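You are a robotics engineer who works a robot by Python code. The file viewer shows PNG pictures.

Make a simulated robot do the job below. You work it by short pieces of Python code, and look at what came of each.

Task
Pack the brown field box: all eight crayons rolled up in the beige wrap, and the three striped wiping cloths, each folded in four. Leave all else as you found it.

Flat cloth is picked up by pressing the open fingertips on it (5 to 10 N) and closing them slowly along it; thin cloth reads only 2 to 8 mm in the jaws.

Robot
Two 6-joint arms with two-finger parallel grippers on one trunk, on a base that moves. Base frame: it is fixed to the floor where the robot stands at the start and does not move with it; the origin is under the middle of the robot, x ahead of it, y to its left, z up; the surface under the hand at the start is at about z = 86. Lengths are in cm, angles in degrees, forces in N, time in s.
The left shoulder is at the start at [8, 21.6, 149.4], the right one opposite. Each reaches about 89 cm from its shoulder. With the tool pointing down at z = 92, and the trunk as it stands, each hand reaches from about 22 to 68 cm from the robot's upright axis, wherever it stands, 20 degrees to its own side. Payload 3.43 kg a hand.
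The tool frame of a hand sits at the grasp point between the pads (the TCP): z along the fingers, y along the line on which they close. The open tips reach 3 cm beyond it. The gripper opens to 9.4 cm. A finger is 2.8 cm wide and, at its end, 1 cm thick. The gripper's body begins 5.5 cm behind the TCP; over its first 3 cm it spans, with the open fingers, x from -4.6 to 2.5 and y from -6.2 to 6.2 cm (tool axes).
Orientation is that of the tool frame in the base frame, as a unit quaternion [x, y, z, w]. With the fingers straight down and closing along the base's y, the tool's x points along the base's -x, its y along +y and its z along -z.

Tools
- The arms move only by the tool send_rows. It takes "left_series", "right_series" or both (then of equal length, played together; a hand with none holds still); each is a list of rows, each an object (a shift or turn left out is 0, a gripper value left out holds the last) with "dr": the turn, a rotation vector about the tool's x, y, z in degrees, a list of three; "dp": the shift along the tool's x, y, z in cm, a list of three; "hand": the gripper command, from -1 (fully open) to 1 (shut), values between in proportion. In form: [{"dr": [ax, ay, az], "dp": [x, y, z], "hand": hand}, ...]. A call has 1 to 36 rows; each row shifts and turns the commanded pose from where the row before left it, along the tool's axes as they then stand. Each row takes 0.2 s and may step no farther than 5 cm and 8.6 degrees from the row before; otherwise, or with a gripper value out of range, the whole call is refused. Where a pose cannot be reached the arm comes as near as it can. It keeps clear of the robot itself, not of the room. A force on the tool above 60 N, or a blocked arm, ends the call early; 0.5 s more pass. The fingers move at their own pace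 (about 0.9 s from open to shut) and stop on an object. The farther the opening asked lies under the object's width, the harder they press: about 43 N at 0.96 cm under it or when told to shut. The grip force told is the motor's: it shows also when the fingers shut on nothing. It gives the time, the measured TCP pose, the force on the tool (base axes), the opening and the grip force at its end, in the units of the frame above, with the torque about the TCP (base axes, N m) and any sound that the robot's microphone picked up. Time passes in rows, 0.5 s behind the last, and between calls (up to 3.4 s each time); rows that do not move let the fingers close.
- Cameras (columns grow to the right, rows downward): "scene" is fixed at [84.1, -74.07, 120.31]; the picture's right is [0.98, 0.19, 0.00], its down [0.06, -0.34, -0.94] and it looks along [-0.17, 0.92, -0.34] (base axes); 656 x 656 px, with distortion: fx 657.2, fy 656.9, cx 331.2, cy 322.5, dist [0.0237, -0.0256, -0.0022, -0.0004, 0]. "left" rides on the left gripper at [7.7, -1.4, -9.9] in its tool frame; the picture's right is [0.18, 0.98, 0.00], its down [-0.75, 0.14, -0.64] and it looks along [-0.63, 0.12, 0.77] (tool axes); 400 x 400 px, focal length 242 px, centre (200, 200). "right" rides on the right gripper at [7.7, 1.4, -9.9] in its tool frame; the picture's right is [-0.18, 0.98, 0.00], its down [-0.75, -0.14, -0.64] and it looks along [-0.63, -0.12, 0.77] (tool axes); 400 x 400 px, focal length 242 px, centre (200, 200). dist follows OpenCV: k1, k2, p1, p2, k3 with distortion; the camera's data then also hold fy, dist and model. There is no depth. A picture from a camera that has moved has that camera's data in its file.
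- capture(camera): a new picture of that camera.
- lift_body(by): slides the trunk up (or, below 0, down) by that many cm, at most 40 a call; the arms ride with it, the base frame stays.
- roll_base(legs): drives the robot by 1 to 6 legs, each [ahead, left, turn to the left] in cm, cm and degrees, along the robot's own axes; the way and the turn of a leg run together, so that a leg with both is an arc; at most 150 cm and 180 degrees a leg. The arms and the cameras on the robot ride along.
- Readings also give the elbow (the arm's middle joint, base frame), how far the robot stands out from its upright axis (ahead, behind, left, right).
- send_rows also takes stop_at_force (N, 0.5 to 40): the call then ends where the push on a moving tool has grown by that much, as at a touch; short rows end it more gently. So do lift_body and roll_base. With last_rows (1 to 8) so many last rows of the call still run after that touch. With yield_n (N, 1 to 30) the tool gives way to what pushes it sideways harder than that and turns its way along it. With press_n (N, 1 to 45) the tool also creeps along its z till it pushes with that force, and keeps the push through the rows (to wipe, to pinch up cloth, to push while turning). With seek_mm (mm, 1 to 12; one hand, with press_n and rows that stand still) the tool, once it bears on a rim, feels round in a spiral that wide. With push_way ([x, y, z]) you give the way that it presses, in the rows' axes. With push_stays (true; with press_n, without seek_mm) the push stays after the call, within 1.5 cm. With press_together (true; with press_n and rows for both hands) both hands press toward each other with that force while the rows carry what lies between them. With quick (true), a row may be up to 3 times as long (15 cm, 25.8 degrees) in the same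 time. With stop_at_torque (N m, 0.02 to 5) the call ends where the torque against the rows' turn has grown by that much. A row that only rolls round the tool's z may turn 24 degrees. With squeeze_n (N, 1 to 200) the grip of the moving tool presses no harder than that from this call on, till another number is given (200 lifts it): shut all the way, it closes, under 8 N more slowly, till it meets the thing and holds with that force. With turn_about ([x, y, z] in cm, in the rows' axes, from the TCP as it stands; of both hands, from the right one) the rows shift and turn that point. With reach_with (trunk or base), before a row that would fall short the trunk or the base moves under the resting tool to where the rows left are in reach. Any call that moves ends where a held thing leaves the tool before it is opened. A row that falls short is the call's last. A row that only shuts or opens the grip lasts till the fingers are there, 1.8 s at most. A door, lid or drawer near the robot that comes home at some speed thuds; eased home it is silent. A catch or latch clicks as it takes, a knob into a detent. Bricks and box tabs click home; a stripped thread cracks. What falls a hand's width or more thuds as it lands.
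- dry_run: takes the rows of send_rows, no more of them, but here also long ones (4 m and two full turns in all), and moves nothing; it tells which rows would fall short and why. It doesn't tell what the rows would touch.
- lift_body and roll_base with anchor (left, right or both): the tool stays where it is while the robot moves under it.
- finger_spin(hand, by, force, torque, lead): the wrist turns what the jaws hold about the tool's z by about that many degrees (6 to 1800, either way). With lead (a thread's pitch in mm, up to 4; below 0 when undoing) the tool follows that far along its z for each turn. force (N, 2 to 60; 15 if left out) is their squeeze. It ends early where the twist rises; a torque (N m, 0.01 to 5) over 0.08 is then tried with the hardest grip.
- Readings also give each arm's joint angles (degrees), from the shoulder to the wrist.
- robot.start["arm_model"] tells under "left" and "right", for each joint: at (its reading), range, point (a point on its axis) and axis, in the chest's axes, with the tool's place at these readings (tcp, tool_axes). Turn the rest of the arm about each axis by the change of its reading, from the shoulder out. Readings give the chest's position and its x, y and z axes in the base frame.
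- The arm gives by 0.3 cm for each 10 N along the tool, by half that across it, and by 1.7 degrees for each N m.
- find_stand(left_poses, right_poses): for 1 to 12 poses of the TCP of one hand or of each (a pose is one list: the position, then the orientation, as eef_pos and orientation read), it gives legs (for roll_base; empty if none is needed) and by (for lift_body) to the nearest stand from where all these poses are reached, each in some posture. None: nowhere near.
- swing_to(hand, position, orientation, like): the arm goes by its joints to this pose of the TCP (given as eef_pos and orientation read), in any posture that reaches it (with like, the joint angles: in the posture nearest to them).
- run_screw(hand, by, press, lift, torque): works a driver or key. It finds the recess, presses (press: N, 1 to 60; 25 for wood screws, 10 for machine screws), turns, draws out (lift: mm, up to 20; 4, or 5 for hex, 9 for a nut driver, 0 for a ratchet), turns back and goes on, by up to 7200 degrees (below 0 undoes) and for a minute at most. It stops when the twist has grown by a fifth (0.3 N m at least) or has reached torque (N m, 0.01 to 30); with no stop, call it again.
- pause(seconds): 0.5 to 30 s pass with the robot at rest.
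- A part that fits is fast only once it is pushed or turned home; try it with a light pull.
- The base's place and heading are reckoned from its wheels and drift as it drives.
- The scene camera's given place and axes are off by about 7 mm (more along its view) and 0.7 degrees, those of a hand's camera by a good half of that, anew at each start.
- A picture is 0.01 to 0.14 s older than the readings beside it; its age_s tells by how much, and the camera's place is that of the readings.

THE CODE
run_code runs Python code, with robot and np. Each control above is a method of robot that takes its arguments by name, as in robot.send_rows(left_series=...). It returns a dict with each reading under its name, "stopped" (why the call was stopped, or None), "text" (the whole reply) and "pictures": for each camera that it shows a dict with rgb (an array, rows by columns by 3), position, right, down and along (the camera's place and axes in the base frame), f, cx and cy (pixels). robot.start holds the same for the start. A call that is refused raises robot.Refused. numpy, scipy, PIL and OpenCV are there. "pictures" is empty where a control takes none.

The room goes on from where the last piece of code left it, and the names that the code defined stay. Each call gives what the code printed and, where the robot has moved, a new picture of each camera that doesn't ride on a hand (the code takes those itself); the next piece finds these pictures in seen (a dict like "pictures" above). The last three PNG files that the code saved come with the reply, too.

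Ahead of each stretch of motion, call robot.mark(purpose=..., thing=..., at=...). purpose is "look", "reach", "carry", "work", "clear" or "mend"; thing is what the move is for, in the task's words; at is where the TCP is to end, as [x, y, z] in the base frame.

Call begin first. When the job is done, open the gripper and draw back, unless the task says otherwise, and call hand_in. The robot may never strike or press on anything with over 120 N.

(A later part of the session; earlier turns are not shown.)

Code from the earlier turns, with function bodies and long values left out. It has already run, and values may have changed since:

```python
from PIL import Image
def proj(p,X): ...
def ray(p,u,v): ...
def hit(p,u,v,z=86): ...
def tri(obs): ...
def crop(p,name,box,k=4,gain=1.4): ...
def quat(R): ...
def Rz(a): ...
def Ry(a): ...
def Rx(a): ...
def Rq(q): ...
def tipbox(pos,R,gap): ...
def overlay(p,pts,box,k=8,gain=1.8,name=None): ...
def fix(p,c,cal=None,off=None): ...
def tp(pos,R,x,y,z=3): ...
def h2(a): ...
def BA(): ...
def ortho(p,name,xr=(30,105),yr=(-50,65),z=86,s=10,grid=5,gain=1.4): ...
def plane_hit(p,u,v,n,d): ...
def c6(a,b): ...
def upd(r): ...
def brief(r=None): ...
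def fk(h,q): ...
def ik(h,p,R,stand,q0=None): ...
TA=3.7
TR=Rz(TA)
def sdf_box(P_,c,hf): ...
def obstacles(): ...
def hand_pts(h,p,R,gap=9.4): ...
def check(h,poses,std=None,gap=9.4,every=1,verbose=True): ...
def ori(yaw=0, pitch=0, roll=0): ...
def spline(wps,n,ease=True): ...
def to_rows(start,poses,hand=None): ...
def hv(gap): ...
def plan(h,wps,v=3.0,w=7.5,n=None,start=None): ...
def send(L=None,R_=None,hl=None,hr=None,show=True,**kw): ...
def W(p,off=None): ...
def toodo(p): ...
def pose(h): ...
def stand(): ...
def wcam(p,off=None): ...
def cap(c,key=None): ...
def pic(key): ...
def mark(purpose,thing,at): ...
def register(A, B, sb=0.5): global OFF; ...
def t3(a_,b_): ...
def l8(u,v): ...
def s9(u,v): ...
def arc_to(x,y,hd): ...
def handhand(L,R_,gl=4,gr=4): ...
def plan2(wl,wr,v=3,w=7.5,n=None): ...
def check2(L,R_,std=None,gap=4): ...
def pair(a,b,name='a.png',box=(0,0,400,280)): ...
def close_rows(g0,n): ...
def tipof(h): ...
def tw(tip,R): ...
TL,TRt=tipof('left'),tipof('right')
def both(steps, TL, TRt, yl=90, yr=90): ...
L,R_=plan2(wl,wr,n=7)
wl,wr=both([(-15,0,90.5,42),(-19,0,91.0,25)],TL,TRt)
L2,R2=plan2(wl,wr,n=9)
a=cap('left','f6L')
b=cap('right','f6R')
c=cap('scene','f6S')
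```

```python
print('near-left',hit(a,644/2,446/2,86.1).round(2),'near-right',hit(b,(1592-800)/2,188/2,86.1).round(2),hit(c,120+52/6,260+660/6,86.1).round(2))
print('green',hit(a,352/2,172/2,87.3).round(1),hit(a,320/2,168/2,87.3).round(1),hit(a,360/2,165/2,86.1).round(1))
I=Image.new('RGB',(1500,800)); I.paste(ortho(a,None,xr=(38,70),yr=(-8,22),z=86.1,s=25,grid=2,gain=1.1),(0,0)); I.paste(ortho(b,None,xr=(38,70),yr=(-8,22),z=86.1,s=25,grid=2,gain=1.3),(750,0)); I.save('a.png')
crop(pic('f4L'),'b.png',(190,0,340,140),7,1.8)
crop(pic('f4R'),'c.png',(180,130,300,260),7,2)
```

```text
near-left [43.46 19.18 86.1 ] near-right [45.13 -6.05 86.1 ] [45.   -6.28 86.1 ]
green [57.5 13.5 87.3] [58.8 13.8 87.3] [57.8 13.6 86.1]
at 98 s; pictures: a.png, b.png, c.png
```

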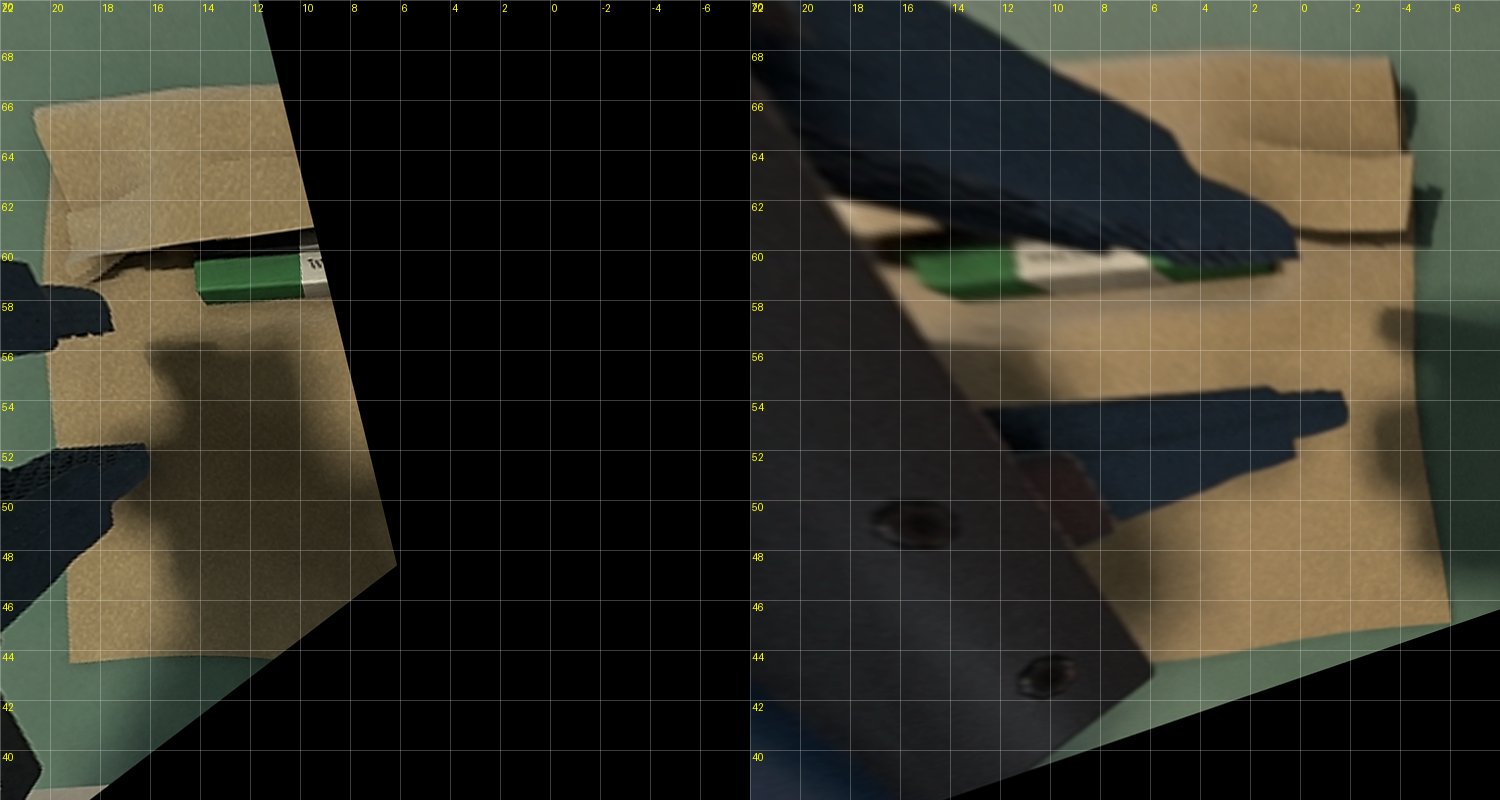

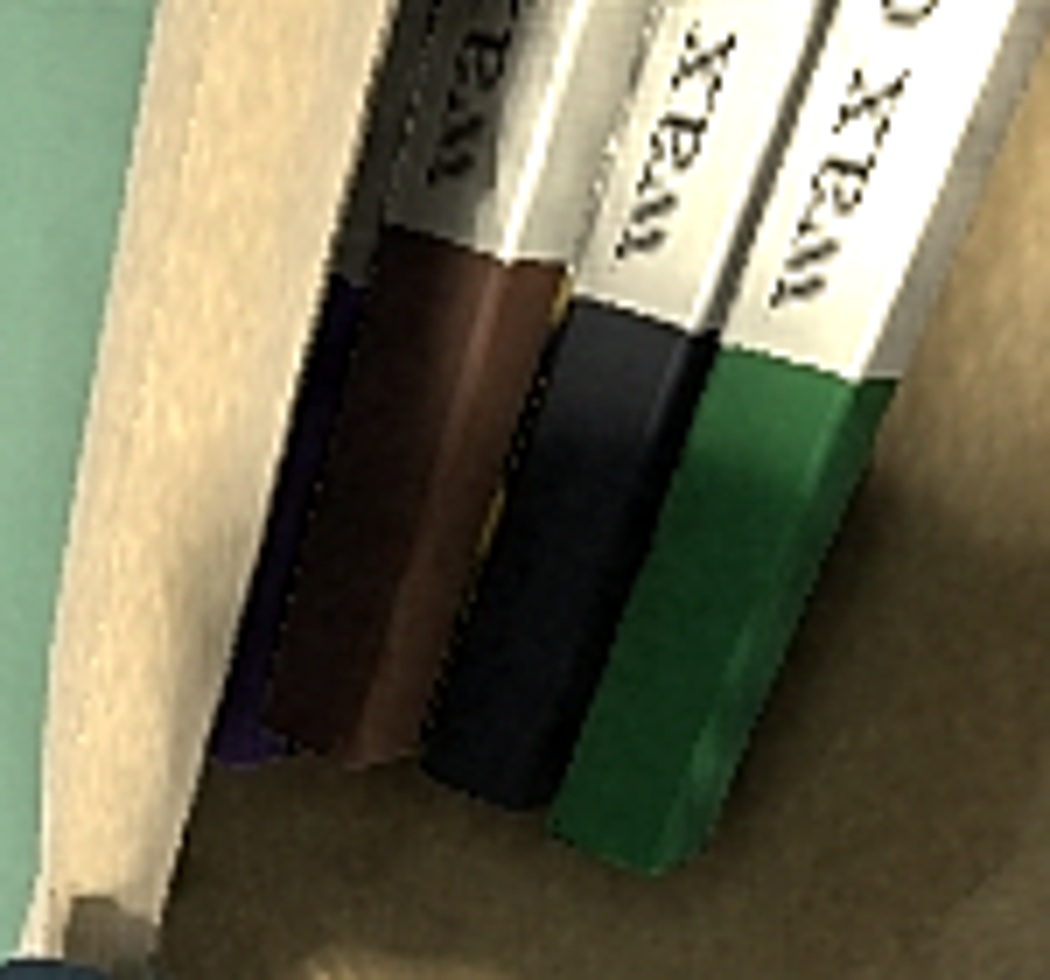

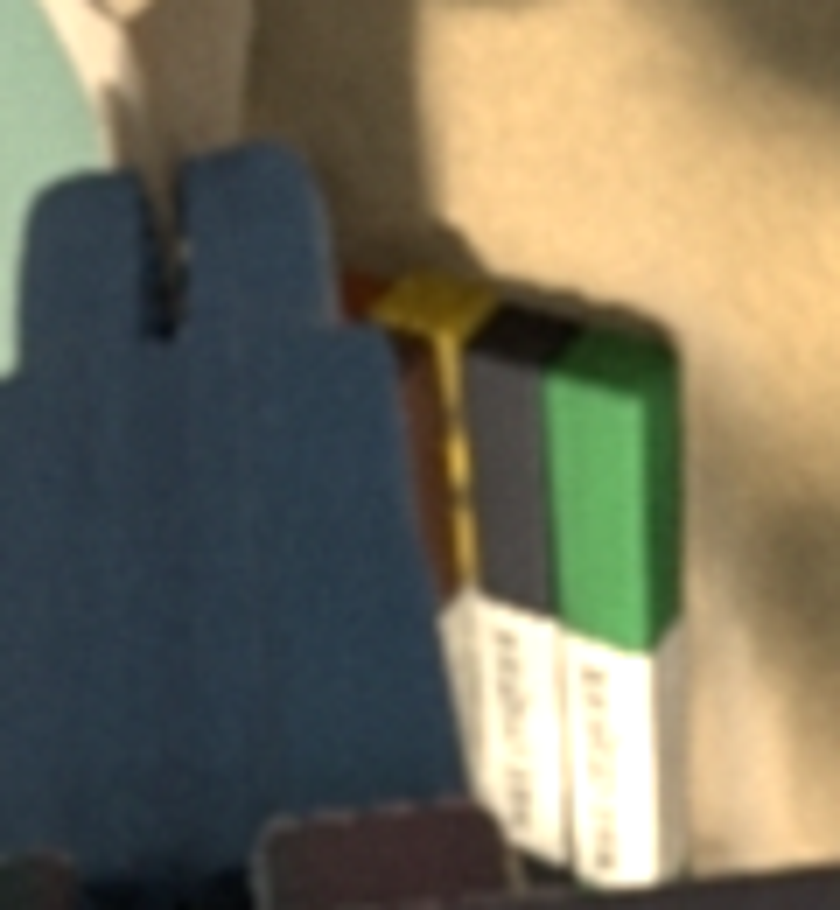

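```python
def u2(a_): return np.array([np.cos(np.radians(a_)),np.sin(np.radians(a_)),0])
dL,dR=u2(-42.7),u2(52)
CL=np.array([43.46,19.18,89.25])+2.25*dL+.3*u2(-132.7); CR=np.array([45.1,-6.1,89.25])+2.25*dR+.3*u2(142)
YL,YR=47.3-TA,142-TA
print(CL,CR,ori(YL)[:,1],ori(YR)[:,1])
L,R_=plan2([(CL+[1.5,0,2.6],ori(YL+8,5)),(CL+[0,0,.7],ori(YL))],[(CR+[1.5,0,2.6],ori(YR-8,5)),(CR+[0,0,.7],ori(YR))],v=2,w=7); e,hh=check2(L,R_,gap=2.7)
if e<.1:
    mark('reach','beige wrap',CL)
    send(L,R_,hv(2.65),hv(2.65)); print(tipof('left'),tipof('right'))
a=cap('left','f7L'); b=cap('right','f7R'); c=cap('scene','f7S')
pair(a,b)
I=Image.new('RGB',(1200,600)); I.paste(ortho(a,None,xr=(40,50),yr=(13,23),z=86.1,s=60,grid=1,gain=1.2),(0,0)); I.paste(ortho(b,None,xr=(41,51),yr=(-10,0),z=86.1,s=60,grid=1,gain=1.4),(600,0)); I.save('b.png')
```

```text
[44.91010994 17.43366636 89.25      ] [46.24883509 -4.14227736 89.25      ] [-0.7349146   0.67815967  0.        ] [-0.61566148 -0.78801075  0.        ]
left ik err 0.0 {'table': np.float64(2.5)} qmin [ -26.   -6.  112.  -11. -108.   68.] qmax [-22.  -4. 118.   0. -90. 114.]
right ik err 0.0 {'table': np.float64(2.5)} qmin [ -19.   -7.  112.   -6. -108. -124.] qmax [-17.  -4. 118.  -0. -88. -78.]
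rows 11 hand-hand 3.6
t 100.5 stopped None base [7.37, 7.32, 0.9] chest z 140.66
  left [45.03, 17.29, 90.02] ypr [46.9  0.1  0.6] F [-0.6, -1.9, 0.1] gap 2.62 grip 0.1 q [-21.7, -4.3, 0.0, 112.3, -0.1, -108.5, 68.0]
  right [46.3, -4.3, 89.94] ypr [141.5  -0.3  -0. ] F [3.0, 0.0, 0.1] gap 2.62 grip 0.1 q [-17.2, -4.1, 0.0, 111.9, 0.2, -108.0, -123.7]
  >> ["left joints allow a turn about the tool's z of: [240.0, -100.0]", "right joints allow a turn about the tool's z of: [290.0, -40.0]"]
[44.87775243 17.42692005 87.0201501 ] [46.29033055 -4.1604437  86.94003   ]
at 100 s; pictures: scene, a.png, b.png
```

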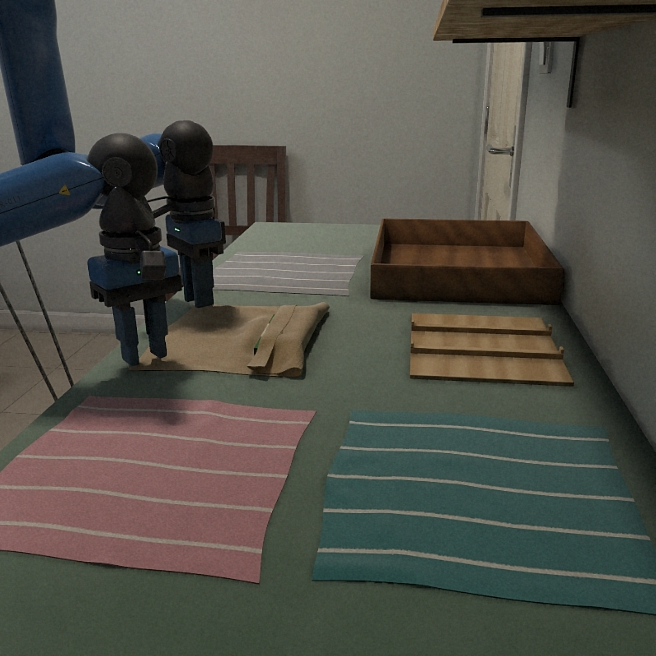

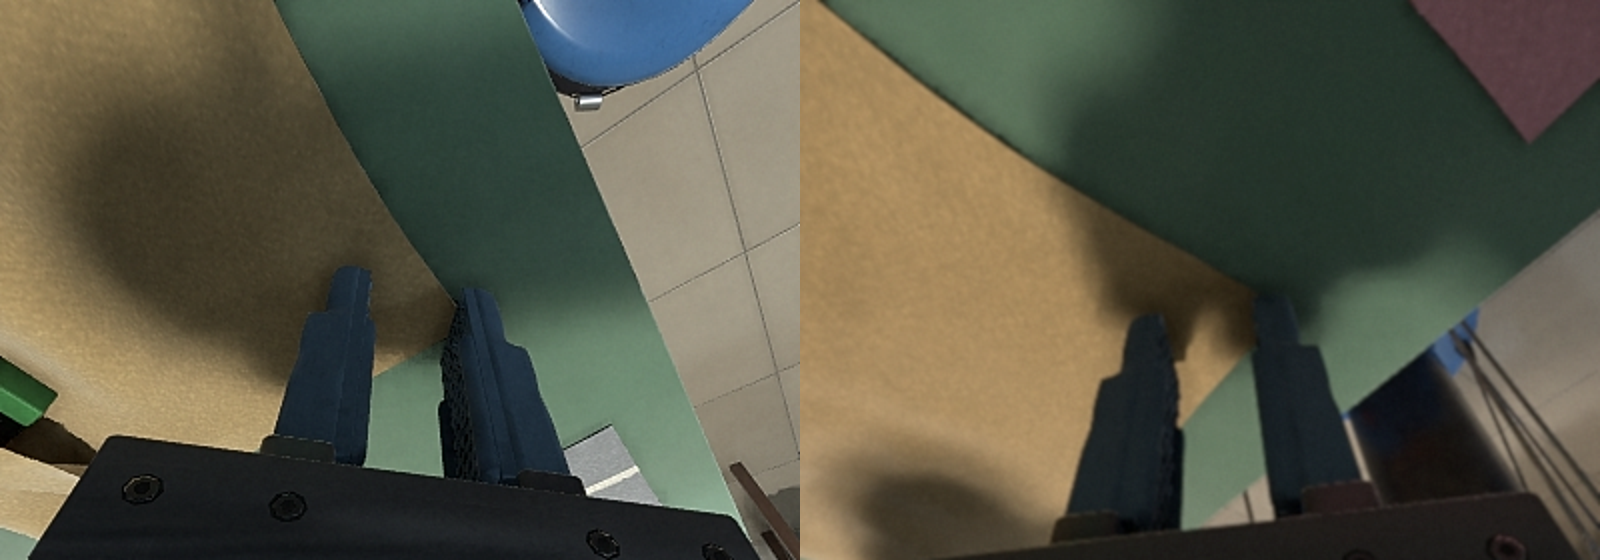

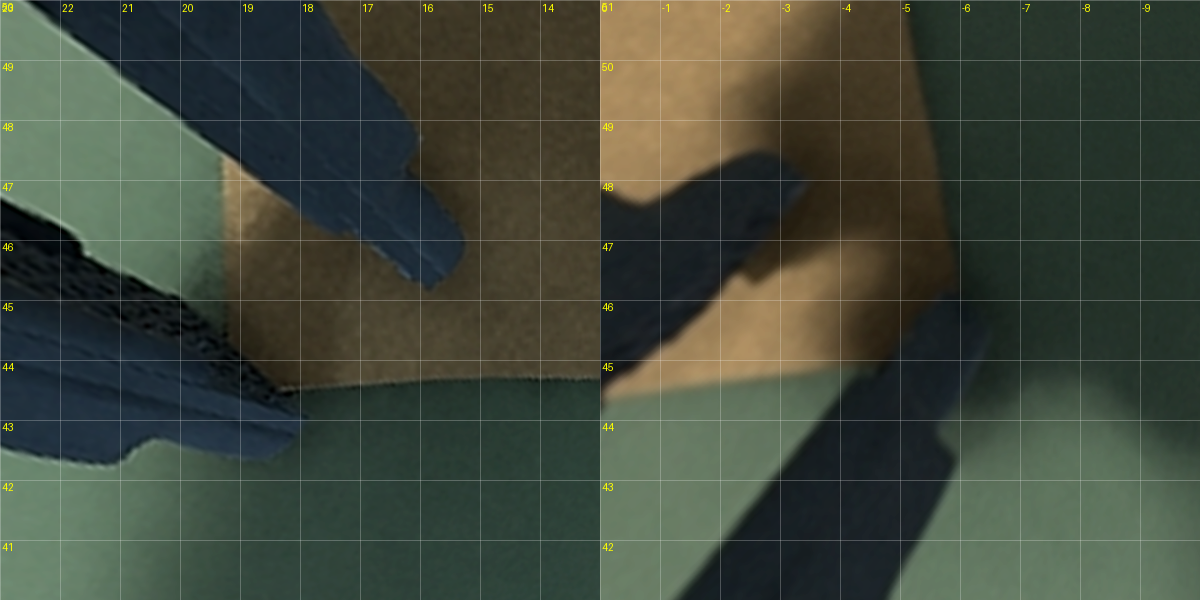

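```python
def pinch_rows(h,target,R,g0,side=0,wait=3):
    # side: -1 / +1 keeps the finger at the tool's -y / +y still; 0 closes about the middle
    p0,_=pose(h); rows=to_rows(pose(h),[((p0+target)/2,R),(target,R)])+[{'dp':[0,0,0]}]*wait
    k=max(int((g0-1.3)/.33),1); gs=np.linspace(g0,1.3,k+1); 
    for i,(g1,g2) in enumerate(zip(gs[:-1],gs[1:])): rows.append({'dp':[.01*(-1)**i,float(side*(g1-g2)/2),0],'hand':float(hv(g2))})
    rows+=[{'dp':[.01,side*.3,0],'hand':1},{'dp':[-.01,side*.25,0]},{'dp':[0,0,0]},{'dp':[0,0,0]}]
    return rows
mark('work','beige wrap',CL+1.2*dL)
r=upd(robot.send_rows(left_series=pinch_rows('left',CL,ori(YL),2.65,-1),right_series=pinch_rows('right',CR,ori(YR),2.65,-1),press_n=7)); brief(r)
print(tipof('left'),tipof('right'))
a=cap('left','f8L'); b=cap('right','f8R'); c=cap('scene','f8S')
pair(a,b); crop(c,'b.png',(100,260,340,410),6,1.5)
```

```text
t 103.2 stopped None base [7.37, 7.32, 0.9] chest z 140.66
  left [45.8, 16.48, 89.14] ypr [47.1 -0.3  0. ] F [-3.2, 1.8, 6.5] gap 0.22 grip 20.3 q [-22.5, -3.1, 0.0, 109.4, -0.3, -106.1, 69.0]
  right [46.85, -3.38, 89.13] ypr [1.419e+02 0.000e+00 1.000e-01] F [-1.9, -4.2, 5.5] gap 0.22 grip 43.3 q [-18.5, -2.9, 0.0, 109.1, -0.1, -106.4, -122.9]
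  >> ["left joints allow a turn about the tool's z of: [240.0, -100.0]", "right joints allow a turn about the tool's z of: [290.0, -50.0]"]
[45.68715868 16.61706273 86.14002997] [46.84243811 -3.25250779 86.130006  ]
at 103 s; pictures: scene, a.png, b.png
```

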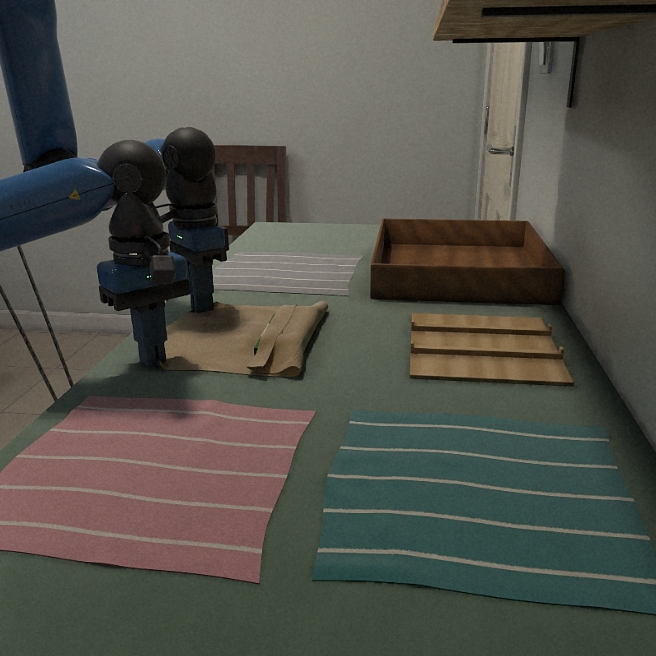

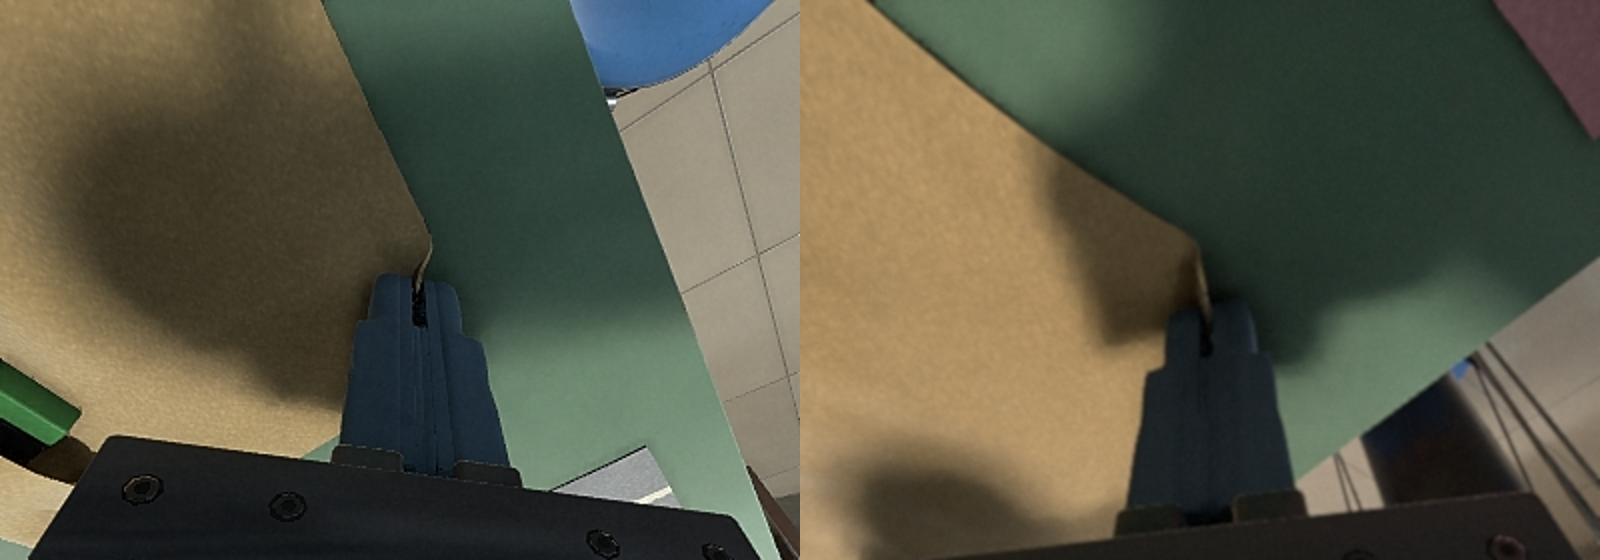

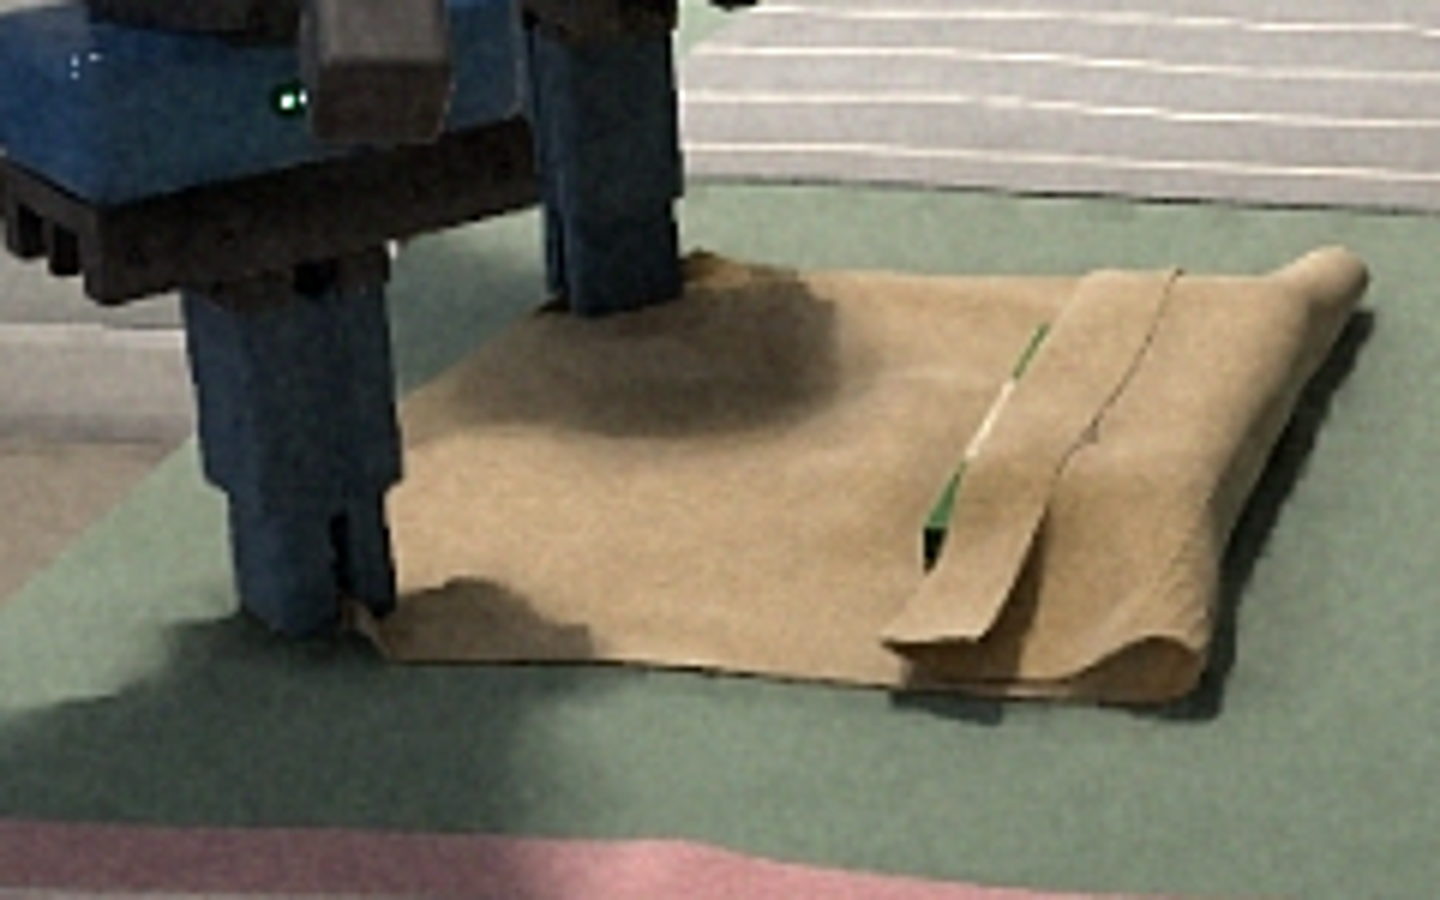

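```python
TL,TRt=tipof('left'),tipof('right'); U=u2(5.0); RL,RR=11.7,12.8
HL,HR=TL+RL*U,TRt+RR*U
def flap(pts,H,Rr,yaw): return [tw(H+U*s(Rr)+[0,0,z(Rr)],ori(yaw,pt)) for s,z,pt in pts]
pts=[(lambda r,t=t:-(r-.3)*np.cos(np.radians(t)),lambda r,t=t:(r-.3)*np.sin(np.radians(t)),pt) for t,pt in [(15,8),(35,20),(55,26),(75,25)]]+[(lambda r:0,lambda r:r+.2,22),(lambda r:1.2,lambda r:r+1.3,21)]
L,R_=plan2(flap(pts,HL,RL,YL),flap(pts,HR,RR,YR),n=26); e,hh=check2(L,R_,gap=.2)
print(robot.dry_run(left_series=to_rows(pose('left'),L),right_series=to_rows(pose('right'),R_))['text'])
if e<.15:
    mark('work','beige wrap',L[-1][0]); send(L,R_)
    a=cap('left','f9L'); b=cap('right','f9R'); c=cap('scene','f9S')
    pair(a,b); crop(c,'b.png',(160,200,400,410),5,1.5)
```

```text
left ik err 0.0 {'table': np.float64(2.0)} qmin [ -27.   -9.  110.  -12. -106.   62.] qmax [-19.   9. 126.  -1. -96.  71.]
right ik err 0.0 {'table': np.float64(2.0)} qmin [ -22.   -9.  110.   -8. -106. -127.] qmax [ -17.   12.  127.   -0.  -96. -122.]
rows 26 hand-hand 5.8
every row is in reach
t 108.8 stopped None base [7.37, 7.32, 0.9] chest z 140.66
  left [57.75, 17.54, 101.65] ypr [ 48.9 -14.7 -15. ] F [-0.2, -2.1, 0.6] gap 0.22 grip 20.9 q [-18.7, 8.8, 0.0, 116.6, -7.5, -105.6, 61.9]
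  right [59.89, -2.21, 102.68] ypr [139.5  15.8 -14.2] F [1.8, -0.8, -0.8] gap 0.24 grip 22.3 q [-17.0, 11.9, 0.0, 114.5, -5.5, -105.9, -126.4]
  >> ["left joints allow a turn about the tool's z of: [230.0, -110.0]", "right joints allow a turn about the tool's z of: [290.0, -40.0]"]
at 109 s; pictures: scene, a.png, b.png
```

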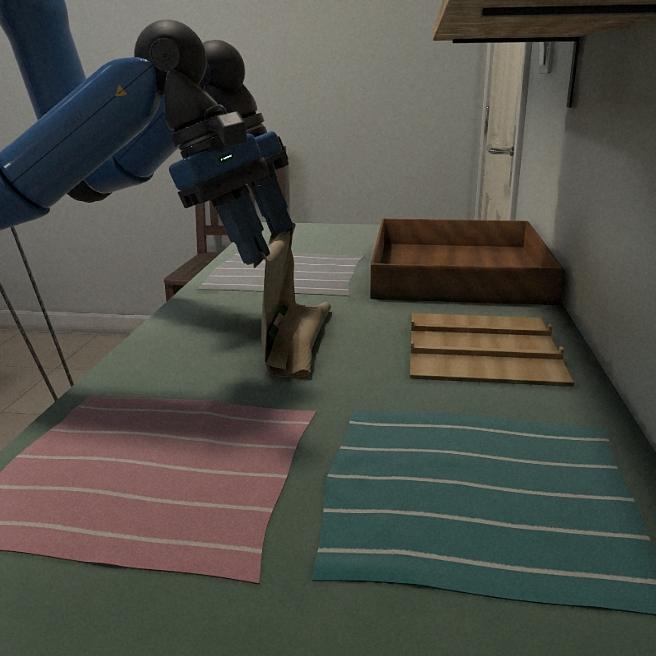

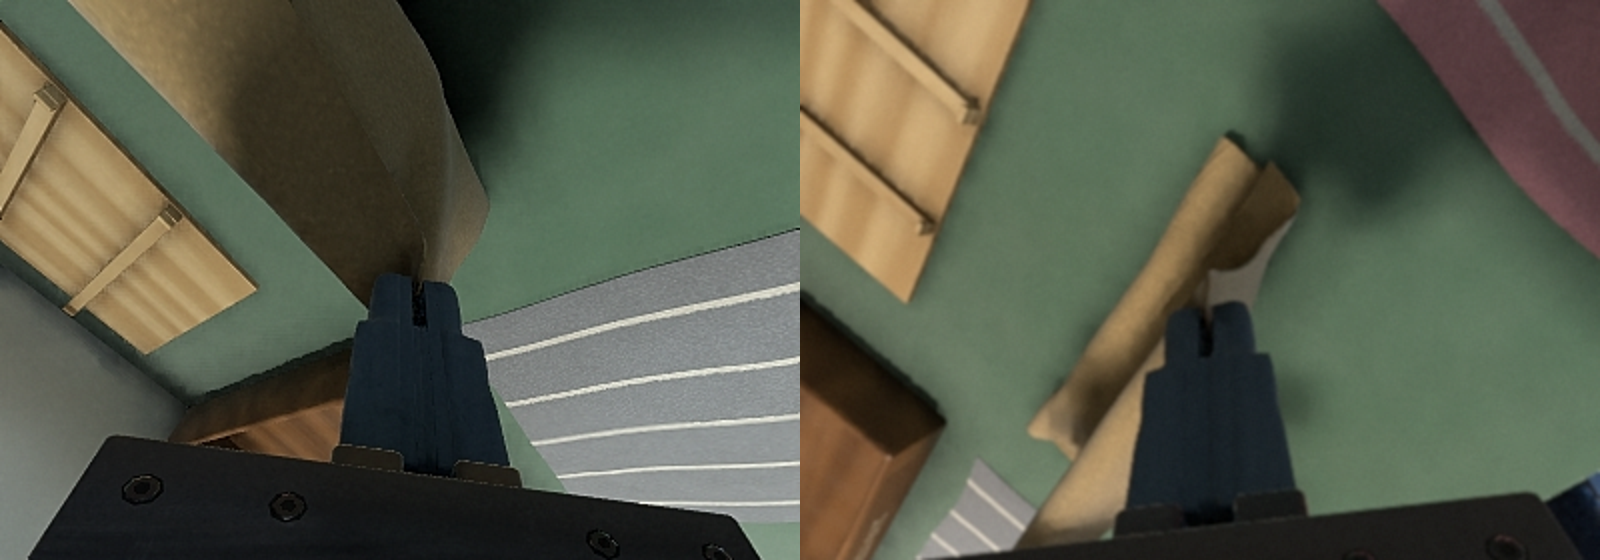

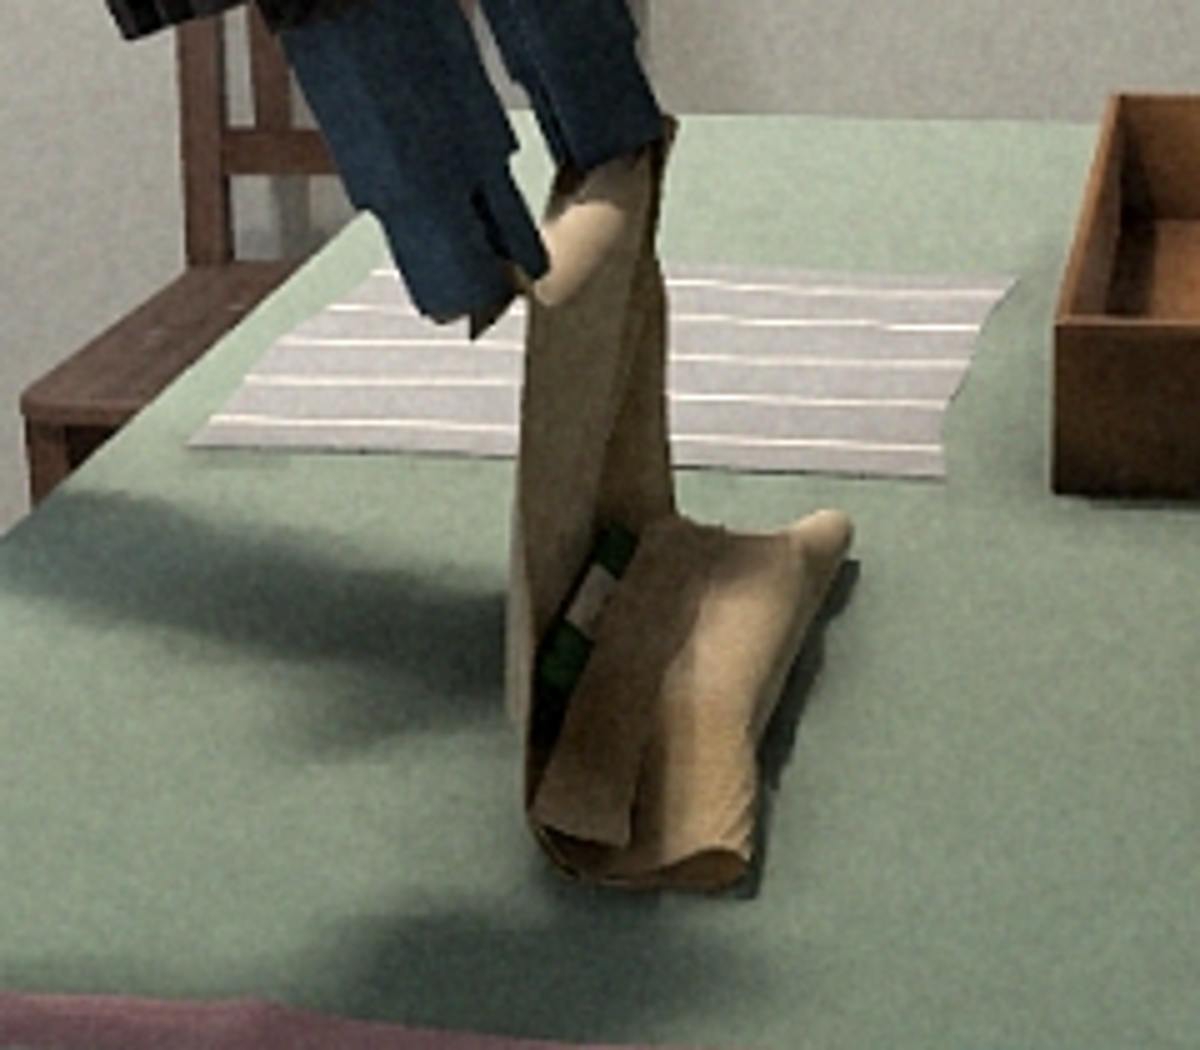

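```python
def flap2(H,r,y0,y1):
    w=[]
    for t,pt,f in [(72,18,.2),(50,12,.5),(27,4,.8),(8,-3,1)]:
        q=r-1.7; w.append(tw(H+U*(1.5+q*np.cos(np.radians(t)))+[0,0,2.6+q*np.sin(np.radians(t))],ori(y0+(y1-y0)*f,pt)))
    w.append(tw(H+U*(r-1.2)+[0,0,1.0],ori(y1,-7)))
    return w
L,R_=plan2(flap2(HL,RL,YL,YL+88),flap2(HR,RR,YR,YR-88),n=26); e,hh=check2(L,R_,gap=.2); print(L[-1][0],R_[-1][0])
if e<.15 and hh>1.5:
    mark('work','beige wrap',L[-1][0]); send(L,R_)
    a=cap('left','f10L'); b=cap('right','f10R'); c=cap('scene','f10S')
    pair(a,b); crop(c,'b.png',(220,260,420,410),6,1.5)
```

```text
left ik err 0.0 {'boxF': np.float64(3.7), 'boxR': np.float64(3.7), 'table': np.float64(2.5)} qmin [ -19.   10.   53.   -7. -106.   64.] qmax [-11.  37. 116.   2. -97. 146.]
right ik err 0.0 {'table': np.float64(2.5)} qmin [ -17.   13.   34.   -5. -106. -125.] qmax [-12.  47. 113.   1. -88. -41.]
rows 26 hand-hand 4.2
[68.16752695 18.57551375 90.11766843] [71.5144347  -1.10231413 90.10764446]
t 114.8 stopped None base [7.37, 7.32, 0.9] chest z 140.66
  left [68.31, 18.31, 90.14] ypr [134.6  -4.6   5.1] F [-0.1, -3.5, -0.6] gap 0.22 grip 20.5 q [-11.1, 37.3, 0.0, 53.0, 1.6, -97.0, 145.5]
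  right [71.54, -1.35, 90.21] ypr [53.9  4.4  5.2] F [0.7, 0.3, 1.1] gap 0.24 grip 23.0 q [-12.0, 46.8, 0.0, 35.4, 1.0, -88.9, -41.2]
  >> ["left joints allow a turn about the tool's z of: [310.0, -20.0]", "right joints allow a turn about the tool's z of: [210.0, -130.0]"]
at 115 s; pictures: scene, a.png, b.png
```

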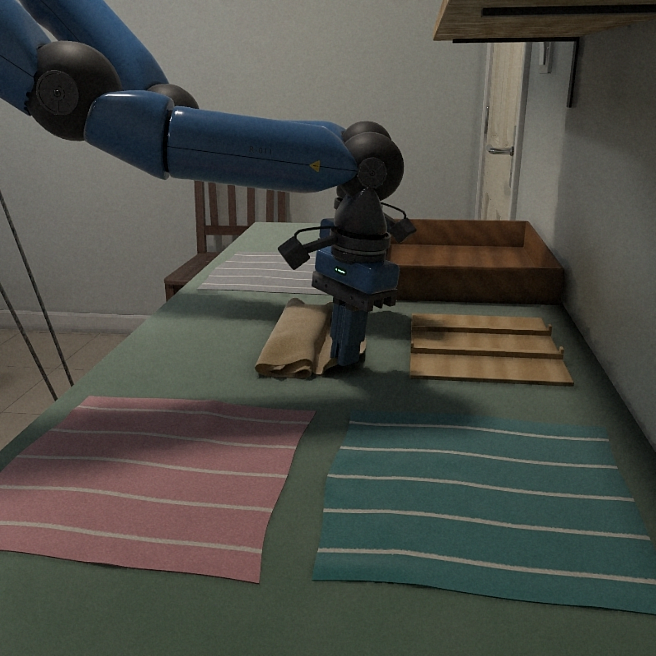

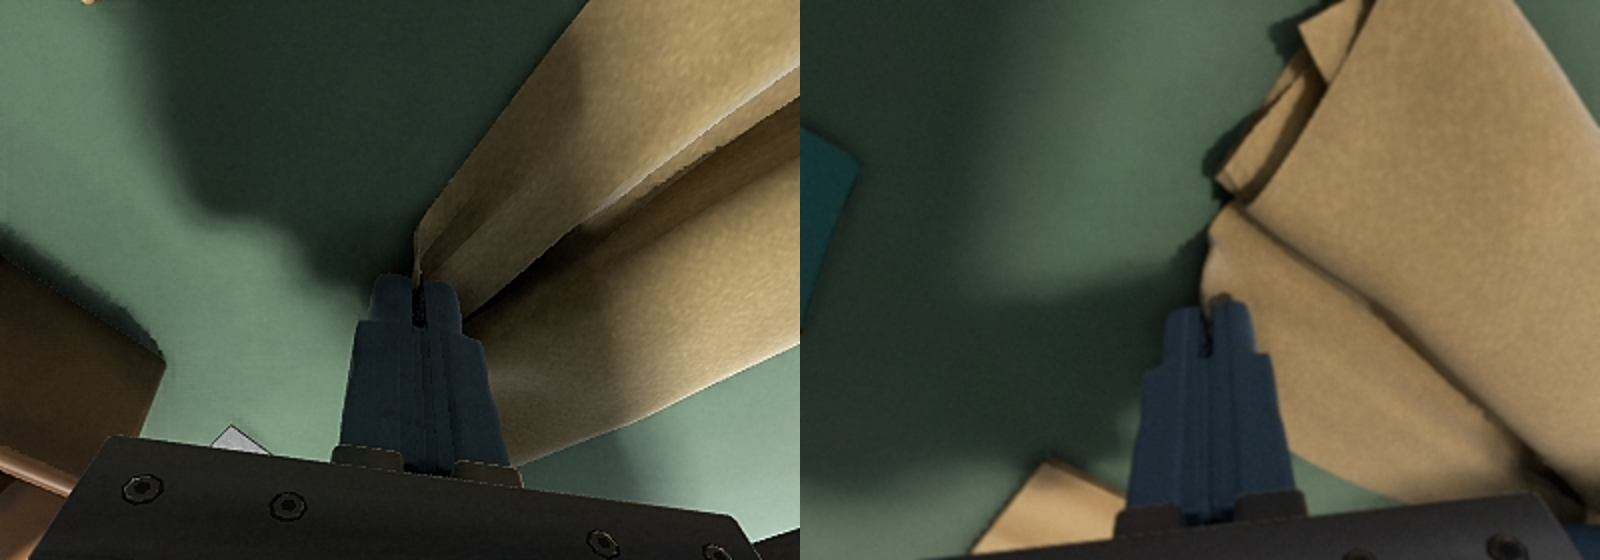

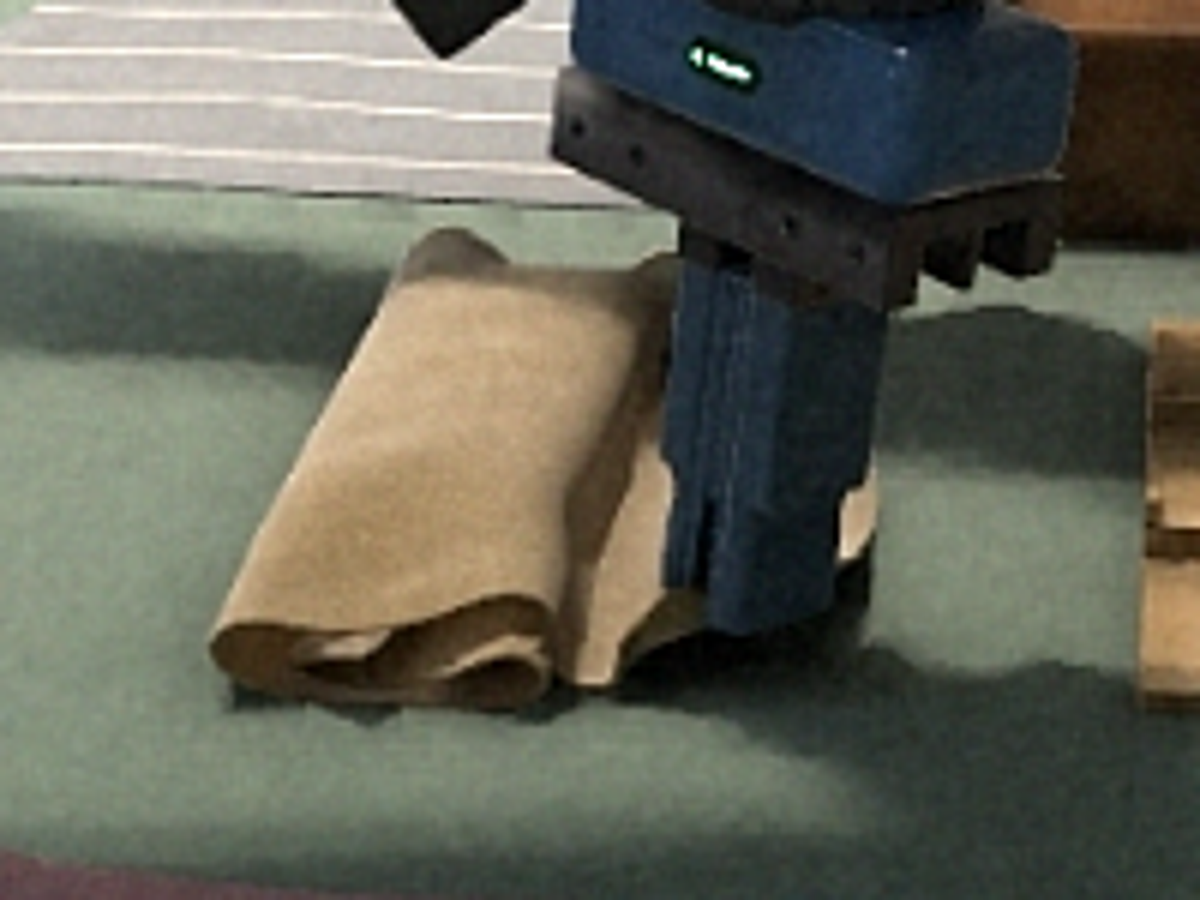

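```python
def s6(u,v,x0=220,y0=260): return (x0+u/6,y0+v/6)
for q,z in [((208,650),87),((553,670),86.8),((565,685),86.1),((300,445),88.3),((385,290),88.3),((565,490),88.6),((630,320),88.6),((872,545),86.8)]: print(q,hit(c,*s6(*q),z).round(1))
I=Image.new('RGB',(1500,600)); I.paste(ortho(a,None,xr=(54,78),yr=(-8,22),z=88.3,s=25,grid=2,gain=1.1),(0,0)); I.paste(ortho(b,None,xr=(54,78),yr=(-8,22),z=88.3,s=25,grid=2,gain=1.3),(750,0)); I.save('a.png')
ortho(c,'b.png',xr=(54,78),yr=(-14,22),z=88.3,s=30,grid=2)
```

```text
(208, 650) [60.8 -4.9 87. ]
(553, 670) [67.8 -4.1 86.8]
(565, 685) [67.8 -3.3 86.1]
(300, 445) [60.5  3.1 88.3]
(385, 290) [59.7 13.4 88.3]
(565, 490) [66.9  0.9 88.6]
(630, 320) [66.2 11.5 88.6]
(872, 545) [73.1  3.3 86.8]
at 115 s; pictures: a.png, b.png
```

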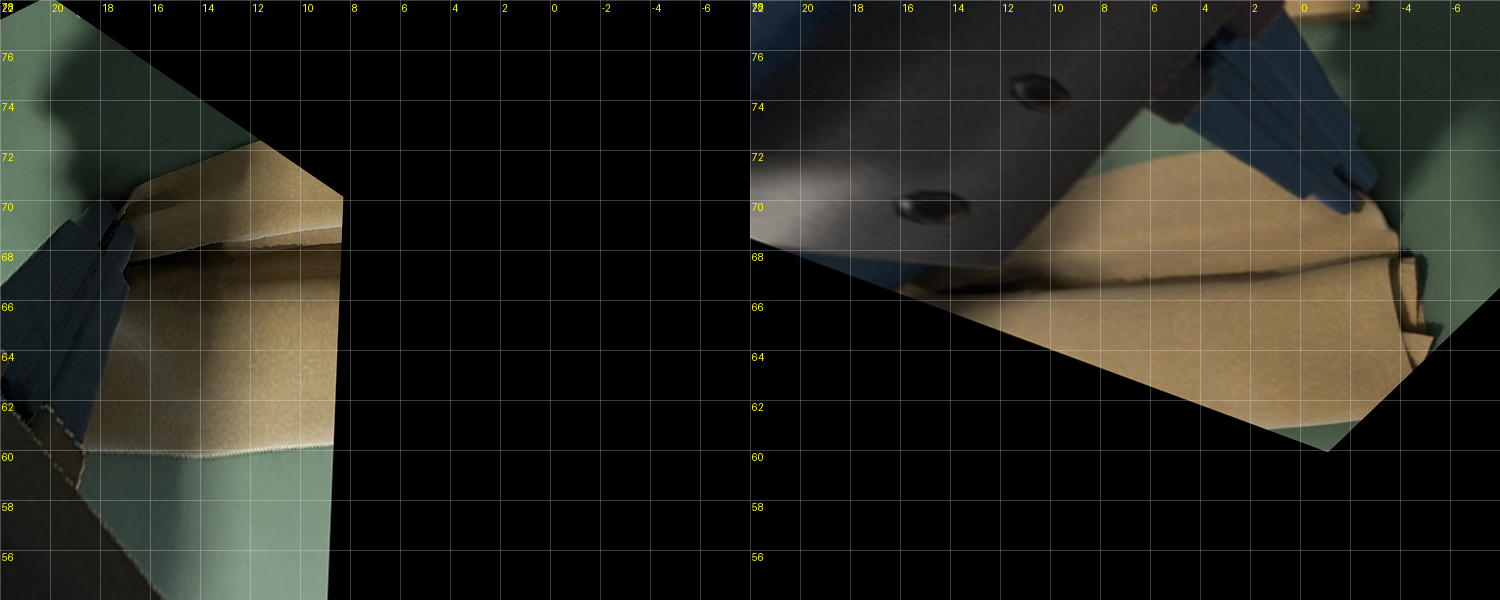

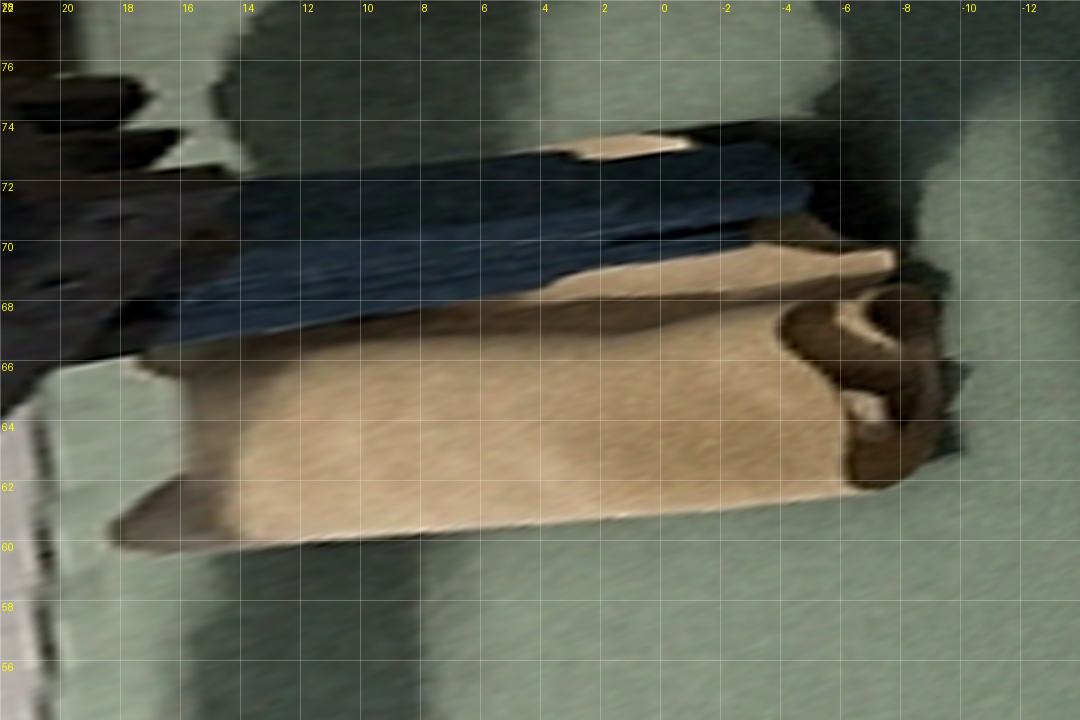

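```python
pl,Rl=pose('left'); pr,Rr=pose('right')
mark('clear','beige wrap',(63.45,7.3,93.3))
L=[(pl+.8*U,Rl),(pl+1.0*U,Rl)]; R_=[(pr+.6*U,ori(YR-88,-4)),(pr+.7*U,ori(YR-88,-3))]
send(L+[L[-1]],R_+[R_[-1]],[None,None,hv(2.5)],[None,None,hv(2.5)],show=False)
GRoll=np.array([63.45,7.3,89.5])
L,R_=plan2([(pl+[1,.2,3.5],ori(YL+80,0)),((66,12.5,94.3),ori(108)),(GRoll+[0,0,4],ori(90.5))],[(pr+[.3,-.8,3.5],ori(YR-88,0)),((69,-9,97),ori(62)),((65,-13,99),ori(70))],v=2.2); e,hh=check2(L,R_,gap=6)
if e<.15 and hh>1.5:
    mark('reach','crayon roll',GRoll)
    n=len(L); send(L,R_,np.r_[[hv(2.5)]*4,np.linspace(hv(2.5),hv(8.8),n-4)],hv(2.5))
a=cap('left','r1L'); c=cap('scene','r1S')
crop(a,'a.png',(0,0,400,260),3,1.2); crop(c,'b.png',(220,260,420,410),6,1.5)
ortho(a,'c.png',xr=(54,78),yr=(-6,24),z=88,s=30,grid=2,gain=1.1)
```

```text
left ik err 0.0 {'boxR': np.float64(3.9), 'table': np.float64(3.2)} qmin [ -25.   30.   52.    0. -103.  118.] qmax [-11.  38.  72.   1. -96. 144.]
right ik err 0.0 {'table': np.float64(3.4)} qmin [ -12.   26.   44.   -0. -115.  -72.] qmax [ -1.  43.  89.   1. -90. -41.]
rows 14 hand-hand 5.7
t 119.5 stopped None base [7.37, 7.32, 0.9] chest z 140.66
  left [63.5, 7.04, 93.49] ypr [94.  -0.2 -0.1] F [0.2, -1.0, -0.1] gap 8.81 grip 0.1 q [-24.9, 30.0, 0.0, 71.8, -0.3, -101.8, 118.3]
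  right [64.88, -13.23, 99.12] ypr [73.2  0.2  0.1] F [1.2, 0.3, 0.2] gap 2.54 grip 0.0 q [-0.7, 25.9, 0.0, 88.9, -0.2, -114.9, -72.0]
  >> ["left joints allow a turn about the tool's z of: [290.0, -50.0]", "right joints allow a turn about the tool's z of: [240.0, -100.0]"]
at 119 s; pictures: scene, a.png, b.png, c.png
```

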